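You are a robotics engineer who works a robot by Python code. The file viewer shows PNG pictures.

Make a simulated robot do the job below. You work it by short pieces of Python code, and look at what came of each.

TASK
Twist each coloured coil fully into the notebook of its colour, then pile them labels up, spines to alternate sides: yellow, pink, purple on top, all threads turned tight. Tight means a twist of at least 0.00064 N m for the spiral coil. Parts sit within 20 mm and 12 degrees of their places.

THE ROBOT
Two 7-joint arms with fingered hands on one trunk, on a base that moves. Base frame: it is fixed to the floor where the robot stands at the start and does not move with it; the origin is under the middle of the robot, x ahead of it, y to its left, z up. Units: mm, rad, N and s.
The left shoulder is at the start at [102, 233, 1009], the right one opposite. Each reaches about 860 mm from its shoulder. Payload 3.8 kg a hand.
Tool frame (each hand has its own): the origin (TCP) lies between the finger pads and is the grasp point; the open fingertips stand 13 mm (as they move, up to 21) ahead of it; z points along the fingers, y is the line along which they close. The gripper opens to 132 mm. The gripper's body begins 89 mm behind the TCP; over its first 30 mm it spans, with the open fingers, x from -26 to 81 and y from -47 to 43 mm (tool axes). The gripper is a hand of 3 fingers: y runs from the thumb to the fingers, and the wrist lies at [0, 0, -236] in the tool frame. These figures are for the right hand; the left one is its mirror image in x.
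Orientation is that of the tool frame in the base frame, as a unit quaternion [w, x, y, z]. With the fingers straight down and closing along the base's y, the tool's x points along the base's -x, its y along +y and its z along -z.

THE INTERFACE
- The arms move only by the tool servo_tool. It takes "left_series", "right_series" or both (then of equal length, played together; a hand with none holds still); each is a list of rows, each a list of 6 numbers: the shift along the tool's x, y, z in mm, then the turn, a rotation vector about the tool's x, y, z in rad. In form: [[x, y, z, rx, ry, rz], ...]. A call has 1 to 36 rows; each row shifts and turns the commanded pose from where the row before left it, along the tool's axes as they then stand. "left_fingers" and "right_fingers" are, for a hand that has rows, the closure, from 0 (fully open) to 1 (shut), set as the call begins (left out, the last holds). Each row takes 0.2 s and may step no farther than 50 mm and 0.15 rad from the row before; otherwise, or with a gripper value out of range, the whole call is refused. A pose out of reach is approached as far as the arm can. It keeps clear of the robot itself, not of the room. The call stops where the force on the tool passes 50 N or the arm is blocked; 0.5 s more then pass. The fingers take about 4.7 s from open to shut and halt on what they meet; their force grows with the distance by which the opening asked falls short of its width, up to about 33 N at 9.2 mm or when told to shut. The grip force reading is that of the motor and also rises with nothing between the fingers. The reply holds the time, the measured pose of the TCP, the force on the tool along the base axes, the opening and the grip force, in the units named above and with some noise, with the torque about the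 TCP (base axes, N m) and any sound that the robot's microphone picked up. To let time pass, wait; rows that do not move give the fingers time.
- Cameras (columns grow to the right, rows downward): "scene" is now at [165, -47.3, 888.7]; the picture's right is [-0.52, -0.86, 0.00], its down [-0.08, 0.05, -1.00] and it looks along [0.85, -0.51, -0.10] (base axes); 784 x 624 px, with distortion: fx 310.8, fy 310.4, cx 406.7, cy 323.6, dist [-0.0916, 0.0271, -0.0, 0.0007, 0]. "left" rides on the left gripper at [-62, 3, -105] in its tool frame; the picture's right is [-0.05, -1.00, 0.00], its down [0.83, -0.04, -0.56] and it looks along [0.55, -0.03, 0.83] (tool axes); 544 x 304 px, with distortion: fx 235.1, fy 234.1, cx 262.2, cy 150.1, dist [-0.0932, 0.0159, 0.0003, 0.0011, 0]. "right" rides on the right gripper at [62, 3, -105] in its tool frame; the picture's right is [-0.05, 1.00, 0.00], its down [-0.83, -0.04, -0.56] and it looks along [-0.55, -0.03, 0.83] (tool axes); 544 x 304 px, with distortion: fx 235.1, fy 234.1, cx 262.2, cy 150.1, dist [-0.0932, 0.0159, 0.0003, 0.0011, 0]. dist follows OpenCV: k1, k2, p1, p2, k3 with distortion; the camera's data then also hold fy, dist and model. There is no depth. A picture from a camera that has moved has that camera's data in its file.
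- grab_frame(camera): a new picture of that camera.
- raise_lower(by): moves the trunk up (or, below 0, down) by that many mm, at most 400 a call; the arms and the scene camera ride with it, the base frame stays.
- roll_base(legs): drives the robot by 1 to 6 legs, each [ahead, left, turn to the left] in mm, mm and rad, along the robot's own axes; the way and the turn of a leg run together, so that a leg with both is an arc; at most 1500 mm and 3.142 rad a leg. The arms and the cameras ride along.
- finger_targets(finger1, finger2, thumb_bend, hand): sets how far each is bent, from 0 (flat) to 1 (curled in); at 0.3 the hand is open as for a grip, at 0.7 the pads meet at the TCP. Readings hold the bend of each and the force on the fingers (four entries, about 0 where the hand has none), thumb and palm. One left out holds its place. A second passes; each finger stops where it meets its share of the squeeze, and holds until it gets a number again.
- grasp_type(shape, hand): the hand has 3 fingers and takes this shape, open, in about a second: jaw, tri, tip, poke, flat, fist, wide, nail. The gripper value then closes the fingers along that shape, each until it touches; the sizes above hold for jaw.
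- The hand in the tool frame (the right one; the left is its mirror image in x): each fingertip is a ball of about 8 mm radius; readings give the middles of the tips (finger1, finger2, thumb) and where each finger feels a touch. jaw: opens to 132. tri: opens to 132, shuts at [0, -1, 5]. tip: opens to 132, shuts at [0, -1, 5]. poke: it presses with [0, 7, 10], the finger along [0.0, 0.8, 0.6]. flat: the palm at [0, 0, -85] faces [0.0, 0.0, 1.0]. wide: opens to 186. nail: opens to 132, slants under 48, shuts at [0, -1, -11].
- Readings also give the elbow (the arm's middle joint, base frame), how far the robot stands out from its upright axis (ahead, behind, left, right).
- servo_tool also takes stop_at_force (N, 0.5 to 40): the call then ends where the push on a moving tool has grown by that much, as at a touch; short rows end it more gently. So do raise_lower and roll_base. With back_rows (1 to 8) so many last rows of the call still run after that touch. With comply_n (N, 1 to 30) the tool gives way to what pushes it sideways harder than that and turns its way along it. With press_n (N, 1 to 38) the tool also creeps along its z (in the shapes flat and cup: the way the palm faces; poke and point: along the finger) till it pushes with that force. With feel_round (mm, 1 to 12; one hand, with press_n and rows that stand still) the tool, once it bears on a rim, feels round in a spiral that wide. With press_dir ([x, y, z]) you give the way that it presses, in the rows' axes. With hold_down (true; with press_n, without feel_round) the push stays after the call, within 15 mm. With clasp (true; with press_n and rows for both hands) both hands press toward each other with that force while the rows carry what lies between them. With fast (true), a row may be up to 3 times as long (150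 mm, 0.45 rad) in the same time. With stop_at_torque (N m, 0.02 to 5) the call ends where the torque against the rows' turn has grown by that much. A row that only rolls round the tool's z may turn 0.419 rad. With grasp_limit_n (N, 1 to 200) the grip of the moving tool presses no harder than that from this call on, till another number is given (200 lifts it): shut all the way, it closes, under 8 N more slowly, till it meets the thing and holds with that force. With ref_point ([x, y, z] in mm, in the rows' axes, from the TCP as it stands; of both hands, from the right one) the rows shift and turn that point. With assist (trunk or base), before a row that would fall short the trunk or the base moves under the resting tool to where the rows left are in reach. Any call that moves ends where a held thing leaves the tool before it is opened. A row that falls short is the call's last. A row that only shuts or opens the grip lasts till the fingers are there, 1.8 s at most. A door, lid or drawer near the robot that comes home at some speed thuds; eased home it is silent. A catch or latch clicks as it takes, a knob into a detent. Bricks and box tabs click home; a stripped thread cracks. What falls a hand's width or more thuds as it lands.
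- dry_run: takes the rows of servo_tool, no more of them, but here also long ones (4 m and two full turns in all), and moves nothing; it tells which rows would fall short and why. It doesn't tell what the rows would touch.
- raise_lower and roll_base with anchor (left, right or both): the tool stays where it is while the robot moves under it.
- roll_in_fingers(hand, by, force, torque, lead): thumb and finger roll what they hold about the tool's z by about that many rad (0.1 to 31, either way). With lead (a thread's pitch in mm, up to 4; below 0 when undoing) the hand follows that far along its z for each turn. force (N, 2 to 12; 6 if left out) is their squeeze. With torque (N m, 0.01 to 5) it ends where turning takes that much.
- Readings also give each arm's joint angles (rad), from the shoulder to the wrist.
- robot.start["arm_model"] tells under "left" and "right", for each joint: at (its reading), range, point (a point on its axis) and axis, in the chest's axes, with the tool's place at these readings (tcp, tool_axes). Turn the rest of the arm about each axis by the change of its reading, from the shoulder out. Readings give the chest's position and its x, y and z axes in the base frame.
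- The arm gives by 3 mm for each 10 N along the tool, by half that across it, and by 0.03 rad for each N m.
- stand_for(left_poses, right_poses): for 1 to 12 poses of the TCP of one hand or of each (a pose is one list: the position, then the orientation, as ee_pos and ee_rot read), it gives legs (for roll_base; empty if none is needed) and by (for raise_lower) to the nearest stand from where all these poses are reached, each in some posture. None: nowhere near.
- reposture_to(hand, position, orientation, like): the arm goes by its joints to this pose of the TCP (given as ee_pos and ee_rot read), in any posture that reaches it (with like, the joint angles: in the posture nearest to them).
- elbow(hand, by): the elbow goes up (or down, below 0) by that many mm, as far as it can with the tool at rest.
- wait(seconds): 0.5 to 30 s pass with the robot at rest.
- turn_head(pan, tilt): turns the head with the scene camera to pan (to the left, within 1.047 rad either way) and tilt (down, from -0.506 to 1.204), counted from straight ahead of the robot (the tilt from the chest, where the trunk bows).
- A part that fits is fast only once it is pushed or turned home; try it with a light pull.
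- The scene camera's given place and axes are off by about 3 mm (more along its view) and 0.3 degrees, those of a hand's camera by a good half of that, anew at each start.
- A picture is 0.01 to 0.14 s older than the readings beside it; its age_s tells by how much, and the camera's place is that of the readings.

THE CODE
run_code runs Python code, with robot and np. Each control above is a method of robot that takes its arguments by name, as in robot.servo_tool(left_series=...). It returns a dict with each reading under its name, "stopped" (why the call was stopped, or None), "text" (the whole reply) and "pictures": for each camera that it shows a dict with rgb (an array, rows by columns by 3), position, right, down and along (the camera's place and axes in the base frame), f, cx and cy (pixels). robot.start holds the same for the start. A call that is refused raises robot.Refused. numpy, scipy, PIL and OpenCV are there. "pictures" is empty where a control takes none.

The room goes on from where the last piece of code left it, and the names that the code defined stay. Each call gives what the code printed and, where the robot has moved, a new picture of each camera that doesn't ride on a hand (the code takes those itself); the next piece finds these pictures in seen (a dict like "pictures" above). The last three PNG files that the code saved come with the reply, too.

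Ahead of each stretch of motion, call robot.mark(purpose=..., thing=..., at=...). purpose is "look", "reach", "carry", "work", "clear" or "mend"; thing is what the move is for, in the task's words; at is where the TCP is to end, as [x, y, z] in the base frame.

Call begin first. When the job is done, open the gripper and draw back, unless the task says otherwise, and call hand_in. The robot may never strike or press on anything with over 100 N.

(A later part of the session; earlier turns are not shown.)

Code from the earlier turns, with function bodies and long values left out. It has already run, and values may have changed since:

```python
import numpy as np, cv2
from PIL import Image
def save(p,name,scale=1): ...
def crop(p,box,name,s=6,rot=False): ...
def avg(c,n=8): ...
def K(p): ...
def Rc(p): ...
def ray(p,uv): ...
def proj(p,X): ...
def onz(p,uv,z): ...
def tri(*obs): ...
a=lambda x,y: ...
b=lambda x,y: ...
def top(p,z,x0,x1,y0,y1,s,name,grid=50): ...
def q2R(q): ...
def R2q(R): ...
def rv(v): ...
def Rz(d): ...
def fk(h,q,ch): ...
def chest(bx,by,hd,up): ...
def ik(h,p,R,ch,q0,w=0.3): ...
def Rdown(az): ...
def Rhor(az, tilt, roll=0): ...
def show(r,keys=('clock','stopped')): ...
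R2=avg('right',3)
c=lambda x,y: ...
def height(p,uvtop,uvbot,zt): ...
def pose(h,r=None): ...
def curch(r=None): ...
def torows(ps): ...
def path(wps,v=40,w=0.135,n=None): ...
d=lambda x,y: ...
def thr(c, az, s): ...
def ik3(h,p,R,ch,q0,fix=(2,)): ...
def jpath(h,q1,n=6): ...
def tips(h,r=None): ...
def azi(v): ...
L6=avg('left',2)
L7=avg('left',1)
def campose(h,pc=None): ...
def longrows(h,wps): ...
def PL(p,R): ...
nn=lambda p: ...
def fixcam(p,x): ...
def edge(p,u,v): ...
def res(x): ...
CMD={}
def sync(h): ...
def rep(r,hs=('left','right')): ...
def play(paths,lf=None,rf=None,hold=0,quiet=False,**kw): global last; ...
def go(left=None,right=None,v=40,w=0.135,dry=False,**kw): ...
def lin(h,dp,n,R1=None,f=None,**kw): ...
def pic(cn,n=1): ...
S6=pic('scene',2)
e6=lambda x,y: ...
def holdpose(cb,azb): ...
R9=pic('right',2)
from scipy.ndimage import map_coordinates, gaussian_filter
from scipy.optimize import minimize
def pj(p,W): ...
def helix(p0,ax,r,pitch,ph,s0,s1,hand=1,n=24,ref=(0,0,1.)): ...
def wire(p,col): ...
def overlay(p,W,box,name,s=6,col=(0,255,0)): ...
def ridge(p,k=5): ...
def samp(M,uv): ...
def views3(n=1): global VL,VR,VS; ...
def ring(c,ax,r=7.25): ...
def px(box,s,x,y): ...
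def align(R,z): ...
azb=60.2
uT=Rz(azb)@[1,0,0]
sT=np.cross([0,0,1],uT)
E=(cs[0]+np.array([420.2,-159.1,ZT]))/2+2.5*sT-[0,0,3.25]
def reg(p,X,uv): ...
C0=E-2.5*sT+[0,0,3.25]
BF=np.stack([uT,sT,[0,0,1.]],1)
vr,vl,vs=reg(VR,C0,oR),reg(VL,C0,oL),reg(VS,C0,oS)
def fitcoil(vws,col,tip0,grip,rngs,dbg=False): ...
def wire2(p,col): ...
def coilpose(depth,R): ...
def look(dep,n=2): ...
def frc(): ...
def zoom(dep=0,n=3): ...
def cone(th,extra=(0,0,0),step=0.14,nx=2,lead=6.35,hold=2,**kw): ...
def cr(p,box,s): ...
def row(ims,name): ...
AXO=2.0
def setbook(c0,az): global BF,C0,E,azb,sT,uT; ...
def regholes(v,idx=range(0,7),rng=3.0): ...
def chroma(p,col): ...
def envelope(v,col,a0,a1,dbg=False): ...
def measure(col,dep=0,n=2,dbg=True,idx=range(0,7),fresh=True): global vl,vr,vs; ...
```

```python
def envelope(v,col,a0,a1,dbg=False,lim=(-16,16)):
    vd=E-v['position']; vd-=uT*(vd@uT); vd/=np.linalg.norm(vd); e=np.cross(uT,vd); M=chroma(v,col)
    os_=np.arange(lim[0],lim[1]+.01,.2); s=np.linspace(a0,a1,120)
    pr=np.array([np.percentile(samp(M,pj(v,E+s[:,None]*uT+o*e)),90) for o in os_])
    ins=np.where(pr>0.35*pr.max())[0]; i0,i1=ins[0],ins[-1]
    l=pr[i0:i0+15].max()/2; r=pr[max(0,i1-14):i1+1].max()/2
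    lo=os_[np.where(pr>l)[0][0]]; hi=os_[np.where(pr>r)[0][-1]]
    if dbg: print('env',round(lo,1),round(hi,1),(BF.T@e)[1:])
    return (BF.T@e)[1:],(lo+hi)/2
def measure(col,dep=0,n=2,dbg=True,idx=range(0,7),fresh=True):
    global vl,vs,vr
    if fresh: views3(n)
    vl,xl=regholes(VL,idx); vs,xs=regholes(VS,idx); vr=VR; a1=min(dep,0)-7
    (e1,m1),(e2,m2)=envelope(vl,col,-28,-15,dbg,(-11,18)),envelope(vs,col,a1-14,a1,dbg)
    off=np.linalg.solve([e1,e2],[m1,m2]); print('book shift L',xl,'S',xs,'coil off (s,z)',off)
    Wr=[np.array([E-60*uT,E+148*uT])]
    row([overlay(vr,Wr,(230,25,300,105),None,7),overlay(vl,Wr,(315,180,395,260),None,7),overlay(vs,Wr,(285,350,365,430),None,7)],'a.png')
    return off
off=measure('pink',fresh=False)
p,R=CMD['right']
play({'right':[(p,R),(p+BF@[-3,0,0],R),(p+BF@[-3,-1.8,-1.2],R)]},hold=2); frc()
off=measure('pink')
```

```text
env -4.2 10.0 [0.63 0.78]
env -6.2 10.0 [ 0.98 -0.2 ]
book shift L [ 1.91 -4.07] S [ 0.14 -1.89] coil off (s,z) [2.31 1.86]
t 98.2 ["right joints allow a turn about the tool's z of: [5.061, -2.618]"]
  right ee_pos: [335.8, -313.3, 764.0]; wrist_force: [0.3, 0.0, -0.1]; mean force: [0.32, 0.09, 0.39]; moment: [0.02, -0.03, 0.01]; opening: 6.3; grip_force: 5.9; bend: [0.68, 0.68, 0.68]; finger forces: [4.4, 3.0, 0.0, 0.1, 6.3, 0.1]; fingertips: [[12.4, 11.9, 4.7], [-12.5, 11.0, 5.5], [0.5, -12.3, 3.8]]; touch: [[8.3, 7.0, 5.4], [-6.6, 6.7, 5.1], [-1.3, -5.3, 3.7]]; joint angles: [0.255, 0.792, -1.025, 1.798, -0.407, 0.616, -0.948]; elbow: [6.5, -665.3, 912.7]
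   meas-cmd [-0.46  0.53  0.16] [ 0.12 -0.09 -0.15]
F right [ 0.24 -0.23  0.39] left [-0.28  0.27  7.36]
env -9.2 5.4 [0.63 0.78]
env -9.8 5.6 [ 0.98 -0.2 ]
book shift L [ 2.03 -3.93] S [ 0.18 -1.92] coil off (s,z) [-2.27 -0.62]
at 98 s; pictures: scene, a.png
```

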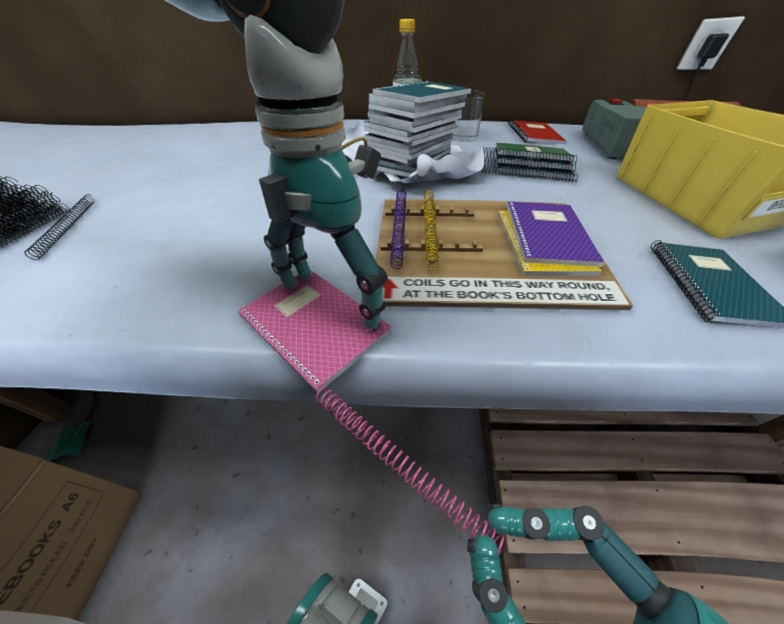

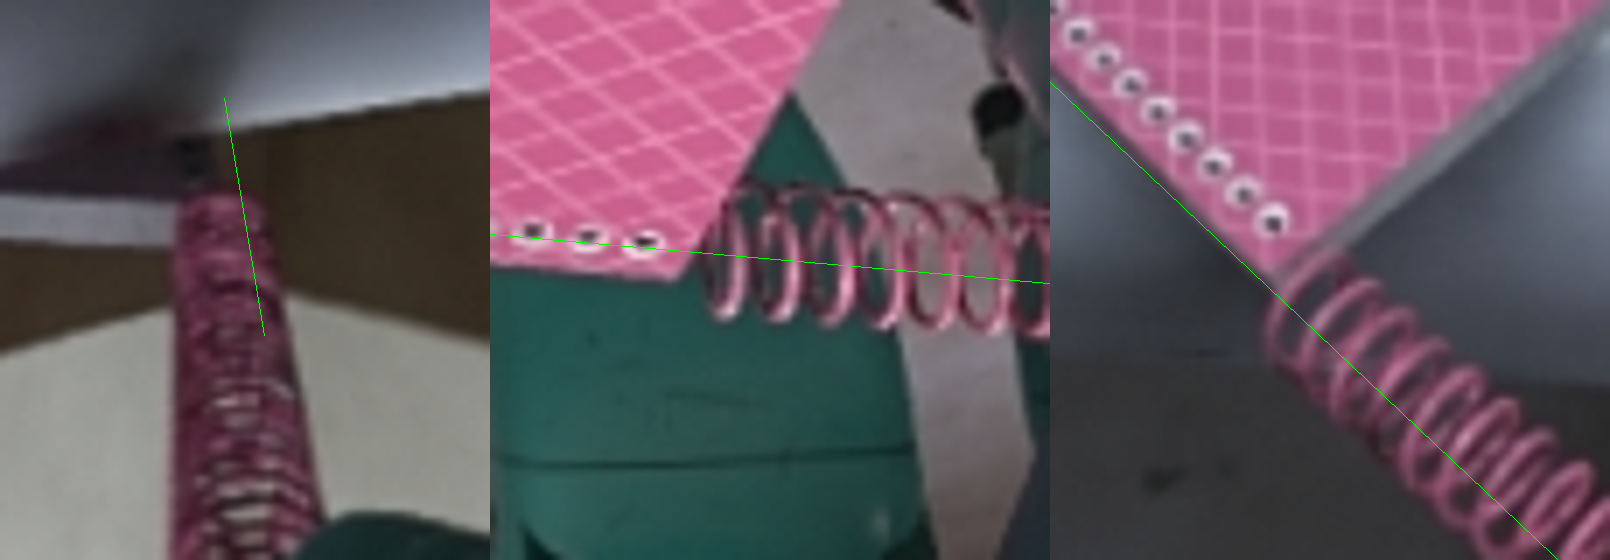

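```python
p,R=CMD['right']
play({'right':[(p,R),(p+BF@[0.3,2.2,0.5],R),(p+BF@[1.2,2.2,0.5],R),(p+BF@[2.2,2.2,0.5],R)]},hold=4); frc()
off=measure('pink')
```

```text
t 99.7 ["right joints allow a turn about the tool's z of: [5.236, -2.618]"]
  right ee_pos: [334.9, -312.8, 765.5]; wrist_force: [0.4, -0.5, -0.7]; mean force: [-0.15, -0.2, 0.05]; moment: [0.05, 0.03, -0.02]; opening: 6.3; grip_force: 6.3; bend: [0.68, 0.68, 0.68]; finger forces: [4.4, 3.0, 0.0, 0.1, 6.2, 0.1]; fingertips: [[12.4, 11.9, 4.7], [-12.5, 11.0, 5.5], [0.5, -12.3, 3.8]]; touch: [[7.4, 6.5, 4.8], [-6.5, 6.9, 4.5], [-1.1, -5.0, 4.2]]; joint angles: [0.251, 0.791, -1.026, 1.801, -0.408, 0.611, -0.948]; elbow: [8.3, -664.7, 912.0]
   meas-cmd [-0.56 -1.97  1.16] [ 0.1  -0.2  -0.26]
F right [-0.25  0.03  0.05] left [ 0.4  -0.14  7.15]
env -8.0 6.6 [0.63 0.78]
env -8.0 7.6 [ 0.98 -0.2 ]
book shift L [ 2.06 -3.96] S [ 0.23 -1.89] coil off (s,z) [-0.33 -0.63]
at 100 s; pictures: scene, a.png
```

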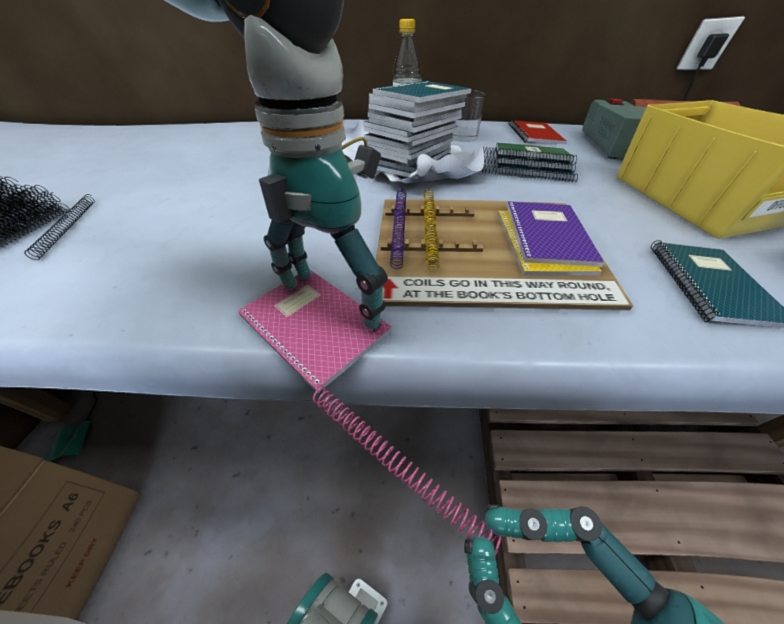

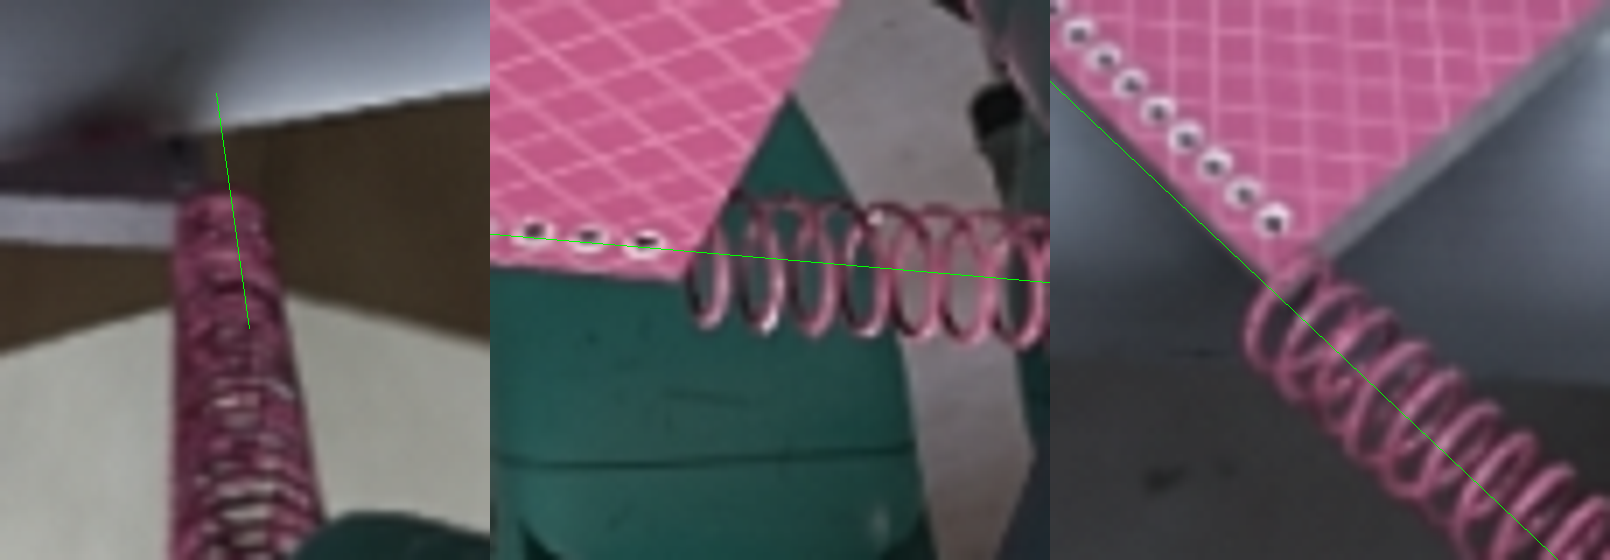

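```python
cone(0.56,(1.0,0.2,0.3),nx=1,hold=4); off=measure('pink')
```

```text
t 101.7 ["right joints allow a turn about the tool's z of: [4.538, -3.142]"]
  right ee_pos: [334.9, -309.9, 762.8]; wrist_force: [-0.4, 0.3, 0.1]; mean force: [-0.16, -0.16, 0.01]; moment: [0.0, 0.0, 0.01]; opening: 6.3; grip_force: 5.8; bend: [0.68, 0.68, 0.68]; finger forces: [4.4, 3.0, 0.1, 0.0, 6.2, 0.0]; fingertips: [[12.4, 11.9, 4.7], [-12.5, 11.0, 5.5], [0.5, -12.3, 3.8]]; touch: [[7.5, 6.6, 4.7], [-7.5, 7.5, 5.7], [-1.6, -4.6, 4.3]]; joint angles: [0.325, 0.815, -1.136, 1.784, -0.215, 0.602, -0.552]; elbow: [26.0, -675.2, 919.5]
   meas-cmd [-0.85 -0.71  0.03] [ 0.01  0.14 -0.11]
tip cmd [ 3.75 -2.69  0.4 ]
F right [-0.22  0.06  0.01] left [ 0.96 -0.1   7.22]
env -6.4 7.8 [0.63 0.78]
env -6.4 9.0 [ 0.98 -0.2 ]
book shift L [ 1.22 -2.06] S [ 0.16 -1.99] coil off (s,z) [ 1.3  -0.15]
at 102 s; pictures: scene, a.png
```

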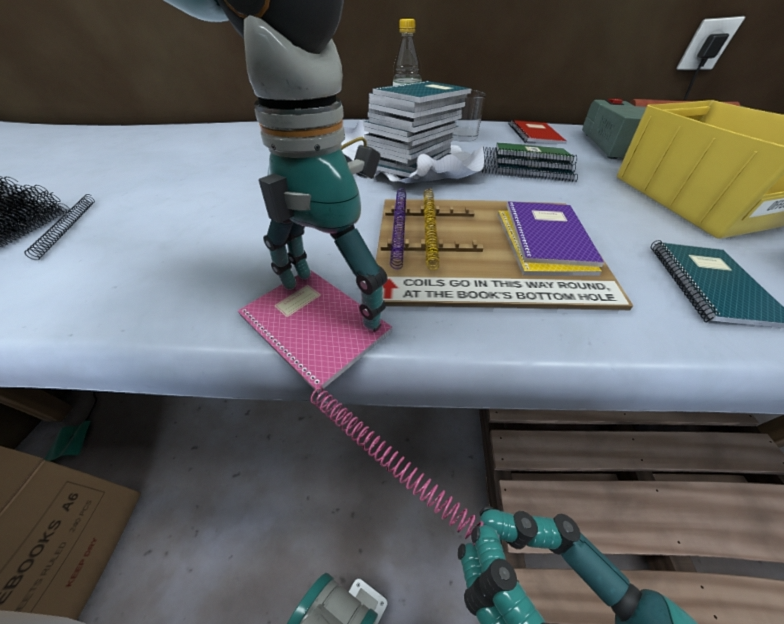

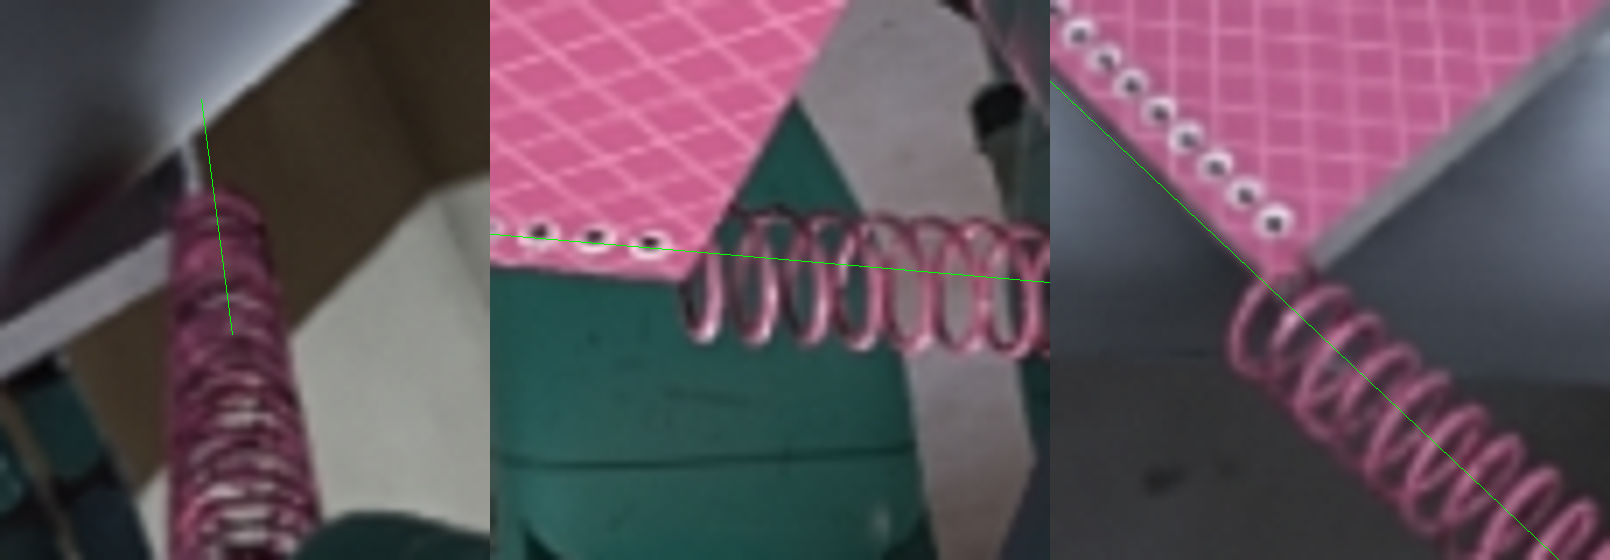

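```python
cone(1.12,(0.0,-1.0,0.1),nx=4,hold=4); off=measure('pink')
```

```text
t 104.2 ["right joints allow a turn about the tool's z of: [3.491, -4.189]"]
  right ee_pos: [334.6, -308.4, 761.1]; wrist_force: [-0.2, 0.0, 0.0]; mean force: [-0.28, 0.12, -0.06]; moment: [0.0, 0.01, -0.01]; opening: 6.3; grip_force: 6.7; bend: [0.68, 0.68, 0.68]; finger forces: [4.4, 2.9, 0.0, 0.0, 6.1, 0.1]; fingertips: [[12.4, 11.9, 4.7], [-12.5, 11.0, 5.5], [0.5, -12.3, 3.8]]; touch: [[8.9, 7.0, 5.1], [-6.8, 6.3, 4.7], [-1.1, -5.0, 3.7]]; joint angles: [0.452, 0.85, -1.347, 1.778, 0.182, 0.6, 0.216]; elbow: [55.1, -690.1, 931.7]
   meas-cmd [ 0.16 -1.27  0.11] [ 0.3   0.11 -0.23]
tip cmd [ 4.88 -3.69  0.5 ]
F right [-0.04  0.3  -0.06] left [0.58 0.09 7.36]
env -6.6 8.2 [0.63 0.78]
env -8.6 7.8 [ 0.98 -0.2 ]
book shift L [ 1.17 -1.96] S [ 0.06 -1.96] coil off (s,z) [-0.17  1.17]
at 104 s; pictures: scene, a.png
```

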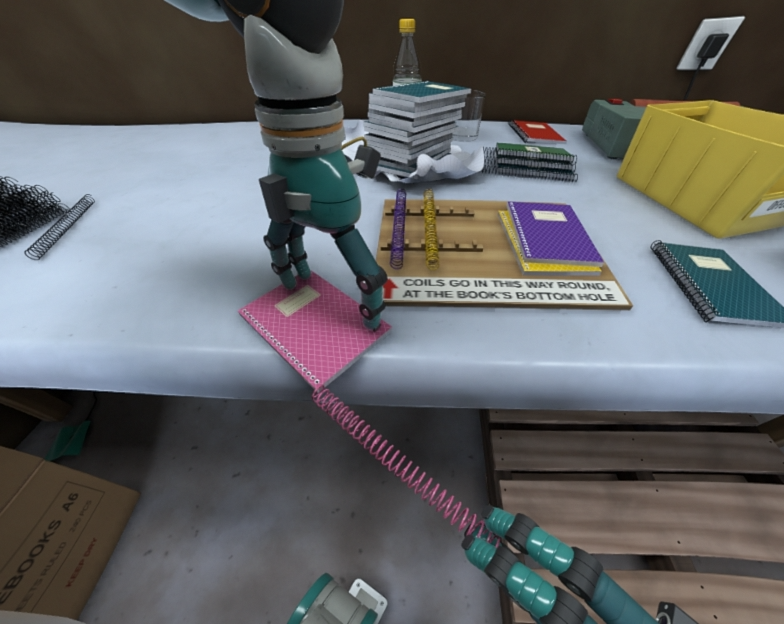

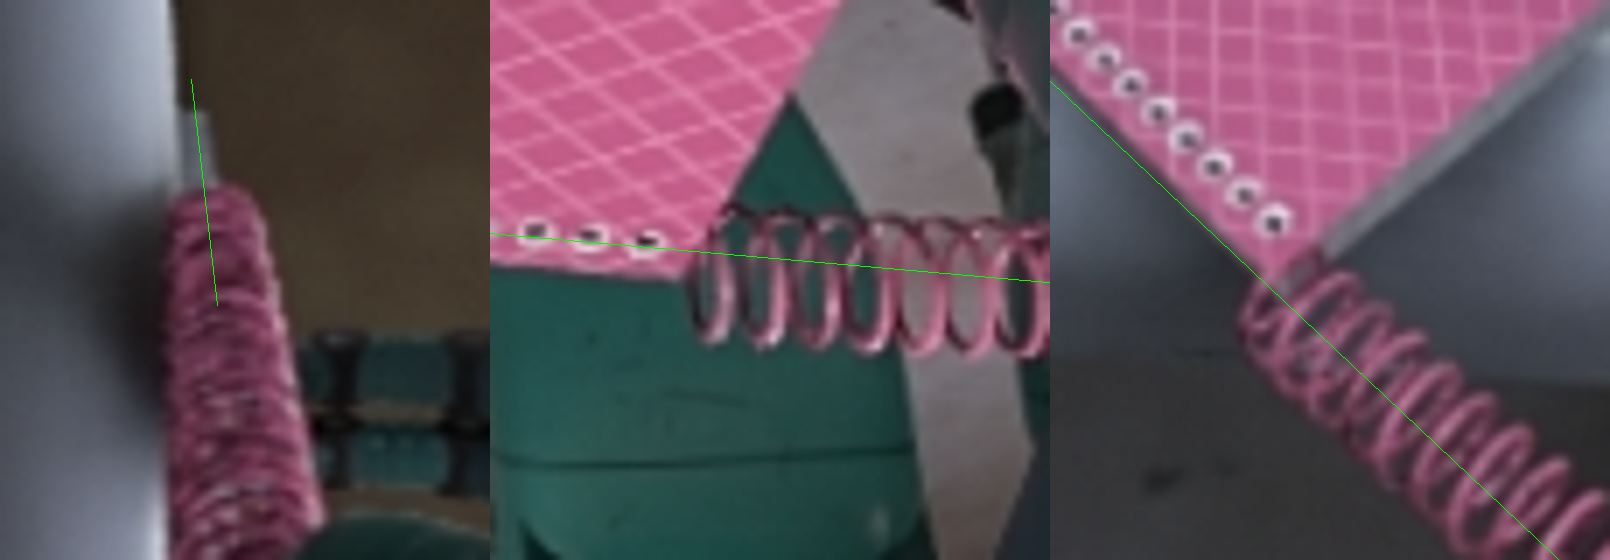

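```python
cone(1.68,(0.6,0.2,-1.0),nx=3,hold=4); off=measure('pink')
```

```text
t 107.5 ["right joints allow a turn about the tool's z of: [1.92, -5.934]"]
  right ee_pos: [329.9, -305.9, 764.1]; wrist_force: [0.3, 0.2, 0.4]; mean force: [-0.38, 0.4, -0.26]; moment: [0.0, -0.02, -0.01]; opening: 6.3; grip_force: 6.1; bend: [0.68, 0.68, 0.68]; finger forces: [4.3, 3.1, 0.0, 0.0, 6.1, 0.1]; fingertips: [[12.4, 11.9, 4.7], [-12.5, 11.0, 5.5], [0.5, -12.3, 3.8]]; touch: [[8.2, 6.7, 4.7], [-6.9, 6.9, 4.3], [-1.0, -4.8, 4.1]]; joint angles: [0.716, 0.885, -1.707, 1.852, 0.754, 0.632, 1.412]; elbow: [114.4, -713.6, 960.8]
   meas-cmd [-2.62 -2.53  0.19] [ 0.05  0.12 -0.01]
tip cmd [ 7.18 -3.49 -0.5 ]
F right [ 0.16  0.53 -0.26] left [0.2  0.24 7.38]
env -7.2 7.4 [0.63 0.78]
env -7.2 8.0 [ 0.98 -0.2 ]
book shift L [ 1.18 -1.97] S [ 0.17 -1.95] coil off (s,z) [ 0.37 -0.17]
at 108 s; pictures: scene, a.png
```

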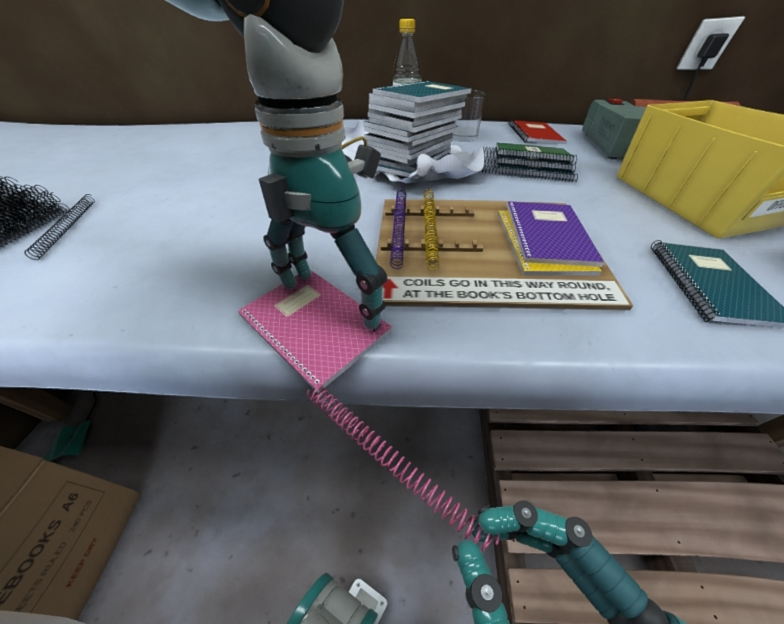

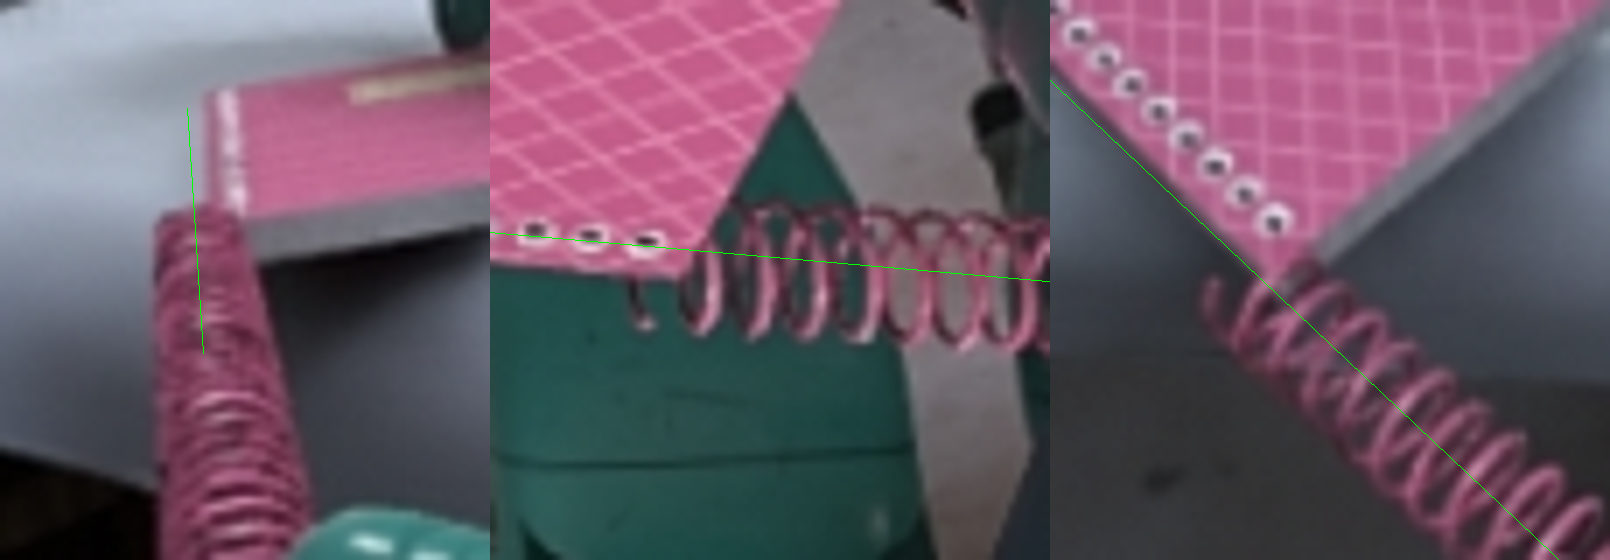

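```python
cone(1.75,(0.6,0,0),nx=3,hold=4); off=measure('pink')
OFF=[np.zeros(3),vl['position']-VL['position'],vs['position']-VS['position']]
crop(VL,(310,190,410,245),'b.png',13); crop(VS,(290,360,380,440),'c.png',12)
```

```text
t 111.2 ["right joints allow a turn about the tool's z of: [0.0, -6.283]"]
  right ee_pos: [335.0, -306.1, 767.5]; wrist_force: [-1.2, -1.0, 0.5]; mean force: [-0.83, -0.72, 0.21]; moment: [0.0, 0.01, -0.01]; opening: 6.3; grip_force: 5.8; bend: [0.68, 0.68, 0.68]; finger forces: [4.4, 3.4, 0.0, 0.0, 5.9, 0.0]; fingertips: [[12.4, 11.9, 4.7], [-12.5, 11.0, 5.5], [0.2, -10.3, 4.3]]; touch: [[8.5, 8.3, 4.9], [-7.2, 8.4, 4.3], [-1.5, -4.7, 3.4]]; joint angles: [1.018, 0.815, -2.061, 1.852, 1.072, 0.817, 2.983]; elbow: [193.0, -710.4, 996.6]
   meas-cmd [-2.6  -2.54  0.76] [ 0.27  0.05 -0.27]
tip cmd [ 9.54 -3.49 -0.5 ]
F right [-1.04  0.36  0.21] left [ 0.29 -0.92  6.62]
env -6.8 7.4 [0.63 0.78]
env -7.8 7.6 [ 0.98 -0.2 ]
book shift L [ 1.54 -4.98] S [-0.95 -3.61] coil off (s,z) [-0.02  0.4 ]
at 111 s; pictures: scene, a.png, b.png, c.png
```

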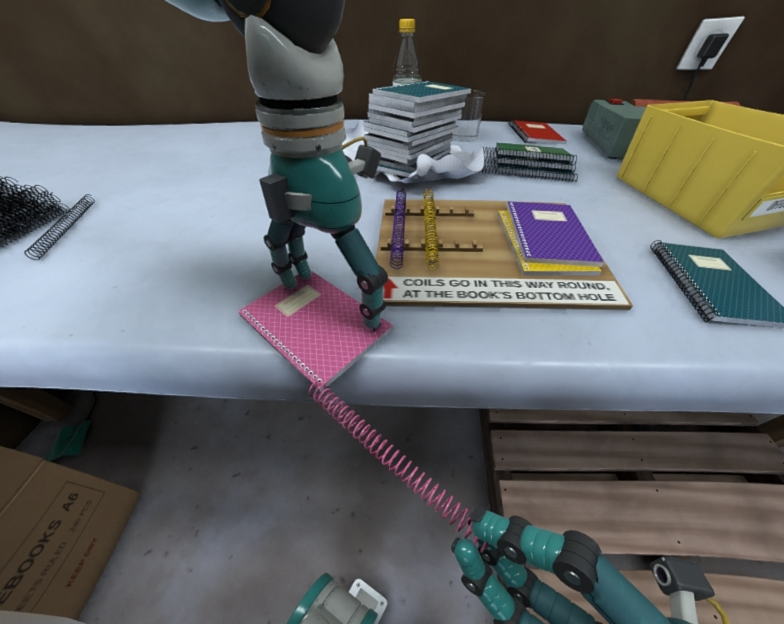

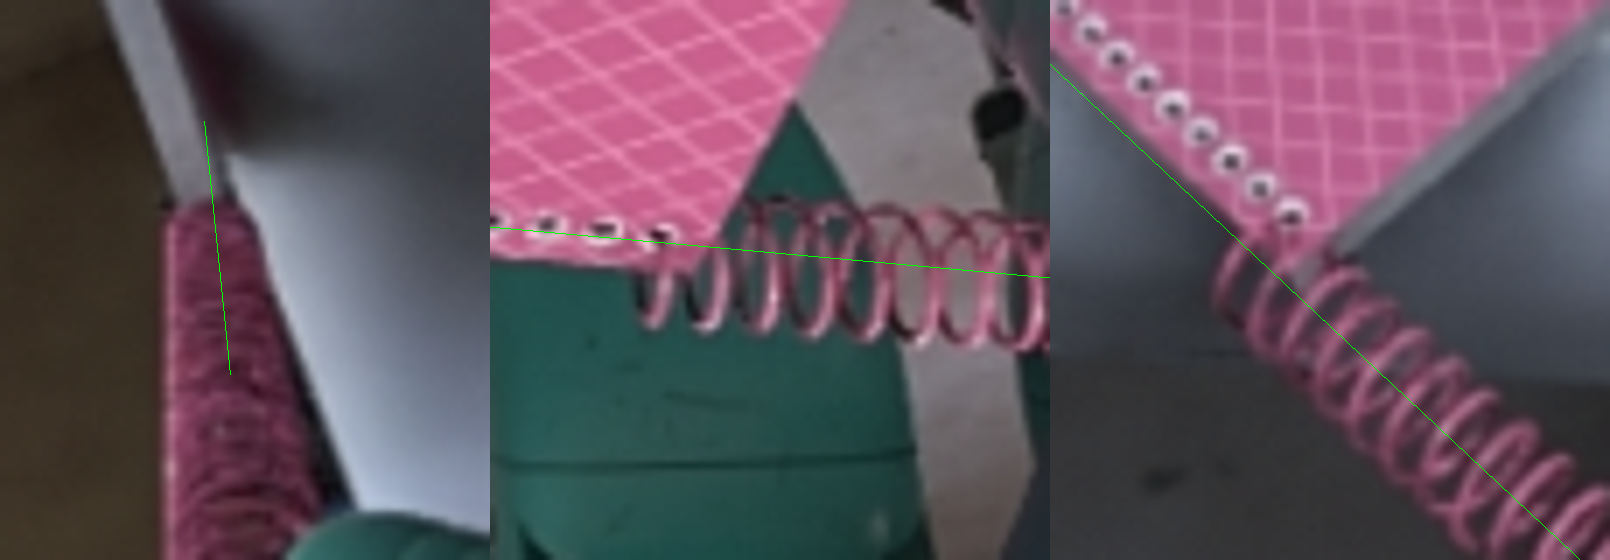

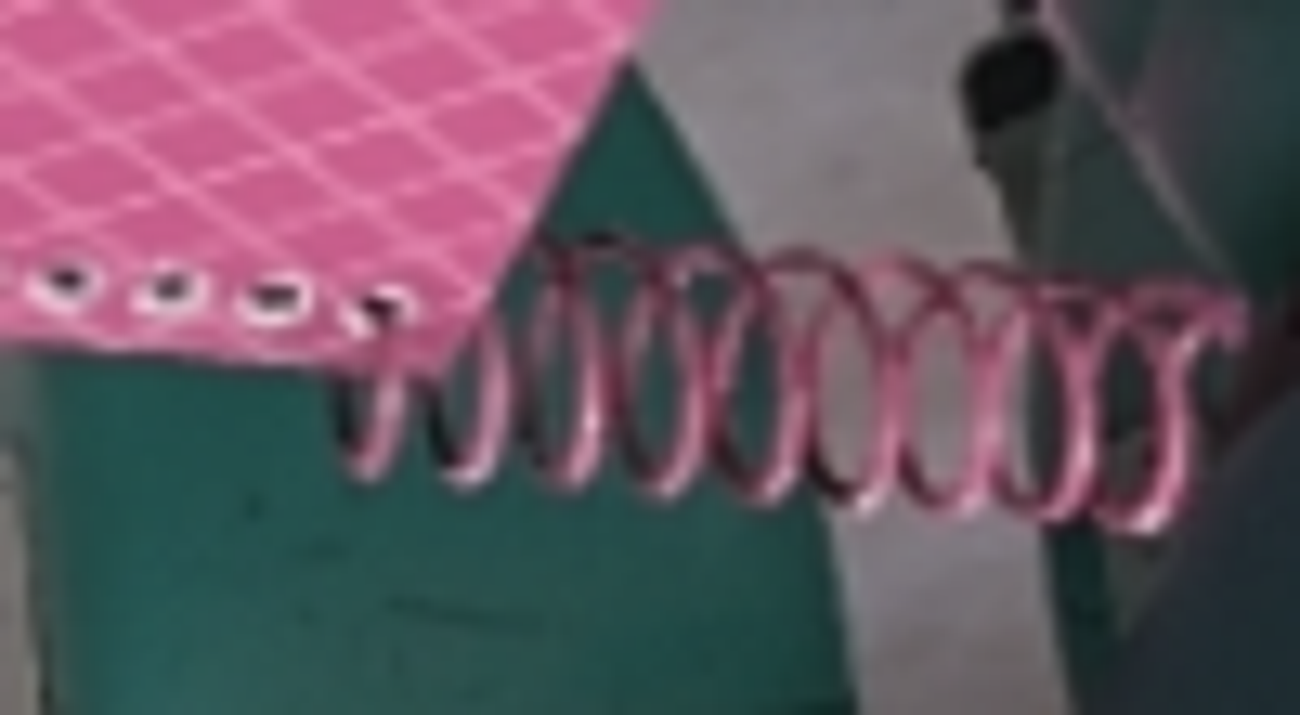

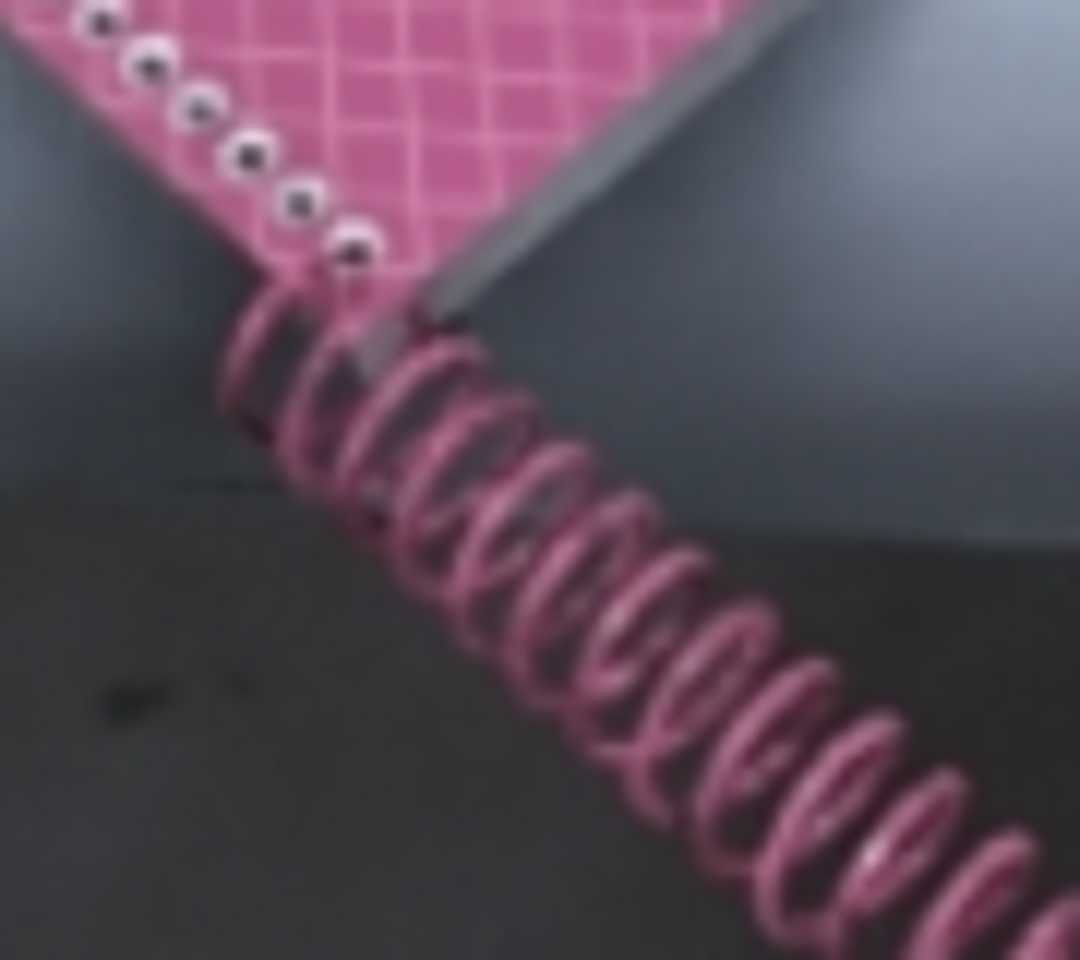

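```python
p,R=CMD['right']
play({'right':[(p,R),(p-1.5*uT,R),(p-3*uT,R)]},hold=4); frc()
off=measure('pink')
crop(VL,(310,190,410,245),'b.png',13); crop(VS,(290,360,380,440),'c.png',12)
```

```text
t 112.8 ["right joints allow a turn about the tool's z of: [0.0, -6.283]"]
  right ee_pos: [334.8, -307.2, 767.3]; wrist_force: [1.1, 0.9, 1.0]; mean force: [0.84, 1.36, 0.0]; moment: [-0.02, 0.0, -0.02]; opening: 4.7; grip_force: 6.2; bend: [0.67, 0.68, 0.69]; finger forces: [4.6, 2.8, 0.1, 0.0, 6.4, 0.1]; fingertips: [[12.1, 11.7, 6.2], [-12.3, 12.2, 5.3], [0.2, -10.3, 4.3]]; touch: [[8.0, 7.8, 7.0], [-6.8, 8.1, 4.7], [-1.6, -4.0, 3.7]]; joint angles: [1.018, 0.817, -2.063, 1.848, 1.066, 0.82, 2.986]; elbow: [193.0, -710.4, 996.6]
   meas-cmd [-1.3  -1.04  0.56] [ 0.27  0.05 -0.27]
F right [ 1.6  -0.05  0.  ] left [-0.35 -0.29  6.6 ]
env -7.2 7.8 [0.63 0.78]
env -7.2 8.6 [ 0.98 -0.2 ]
book shift L [-0.59 -3.51] S [-1.89 -3.77] coil off (s,z) [ 0.68 -0.17]
at 113 s; pictures: scene, a.png, b.png, c.png
```

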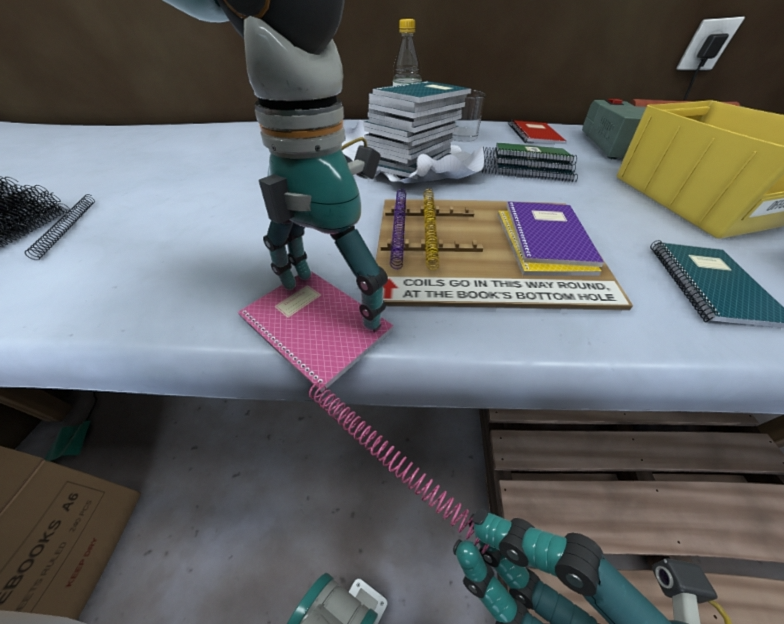

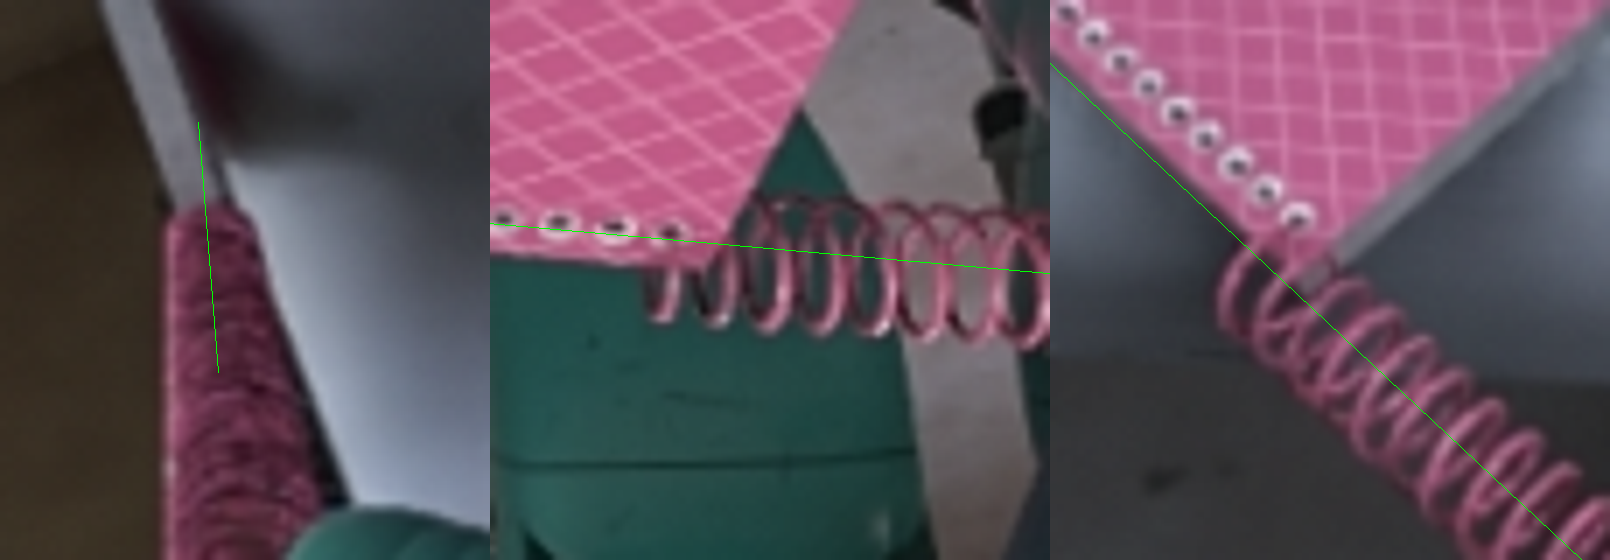

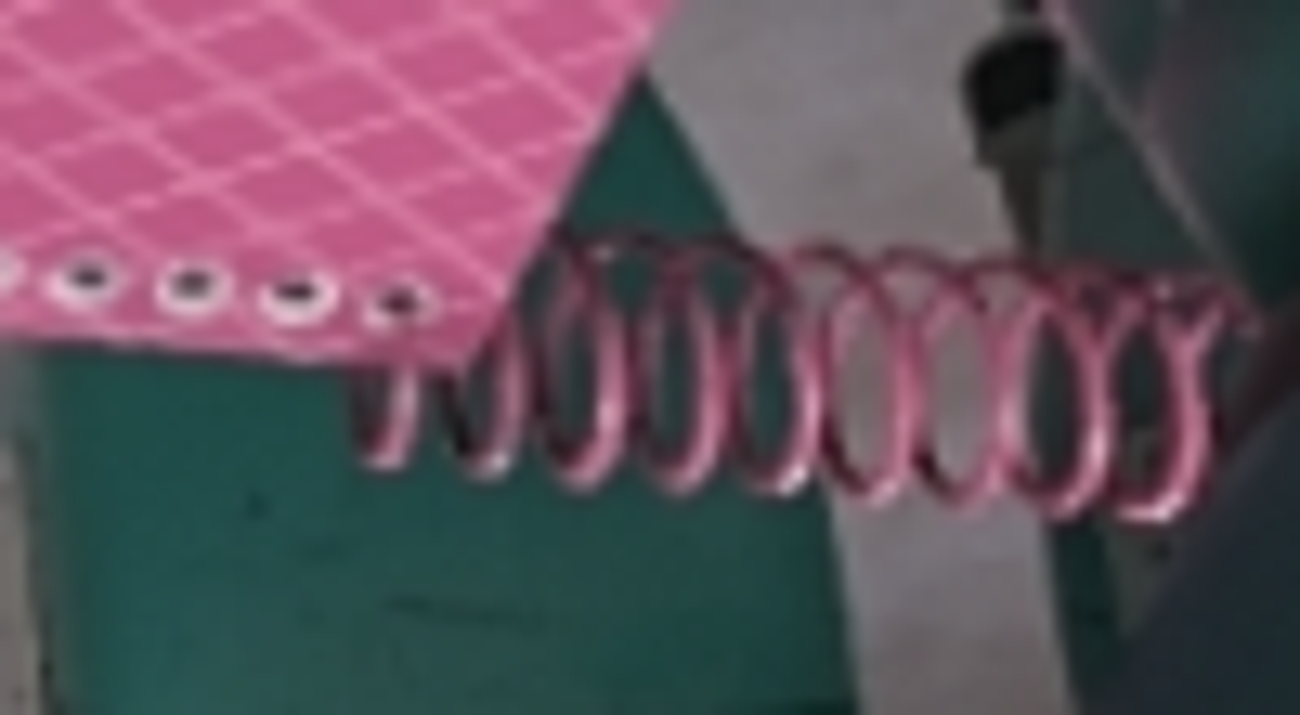

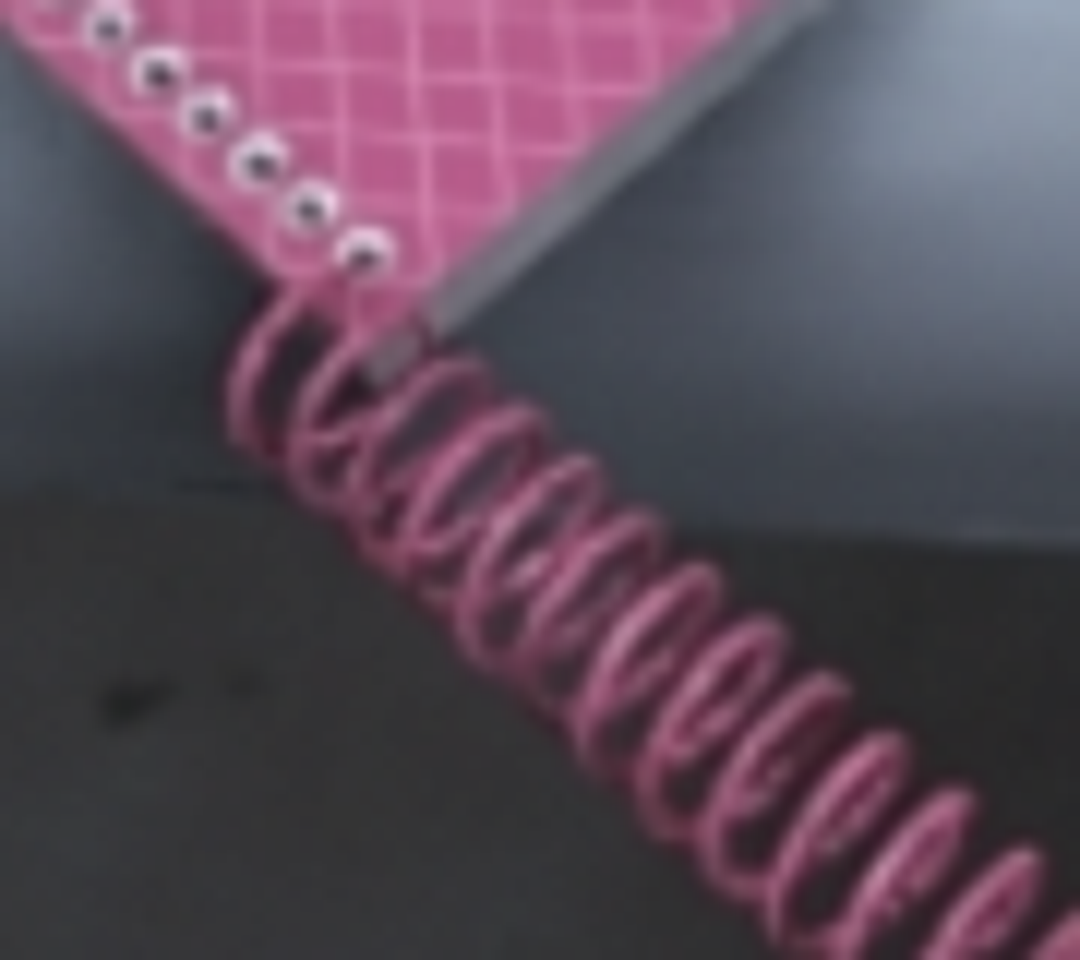

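```python
p,R=CMD['right']
play({'right':[(p,R),(p+1.8*uT,R)]},rf=0.885,hold=2); frc()
off=measure('pink')
save(VR,'b.png',3); overlay(VS,[np.array([E-180*uT,E+148*uT])],(220,260,560,600),'c.png',3)
```

```text
t 113.9 ["right joints allow a turn about the tool's z of: [0.0, -6.283]"]
  right ee_pos: [334.9, -305.8, 766.8]; wrist_force: [-0.8, 0.2, 0.8]; mean force: [0.07, -0.45, -0.16]; moment: [0.02, 0.03, 0.0]; opening: 13.1; grip_force: 0.1; bend: [0.65, 0.65, 0.66]; finger forces: [0.0, 0.1, 0.0, 0.0, 0.1, 0.1]; fingertips: [[12.6, 16.0, 5.8], [-12.2, 15.7, 5.6], [0.0, -15.8, 5.5]]; joint angles: [1.016, 0.813, -2.061, 1.85, 1.068, 0.819, 2.985]; elbow: [192.4, -708.5, 993.7]
   meas-cmd [-2.1  -1.2   0.06] [ 0.27  0.05 -0.27]
F right [-0.35 -0.29 -0.16] left [-0.43 -0.39  6.61]
env -7.2 7.8 [0.63 0.77]
env -7.2 8.4 [ 0.98 -0.2 ]
book shift L [-0.33 -3.53] S [-1.46 -3.63] coil off (s,z) [ 0.59 -0.1 ]
at 114 s; pictures: scene, a.png, b.png, c.png
```

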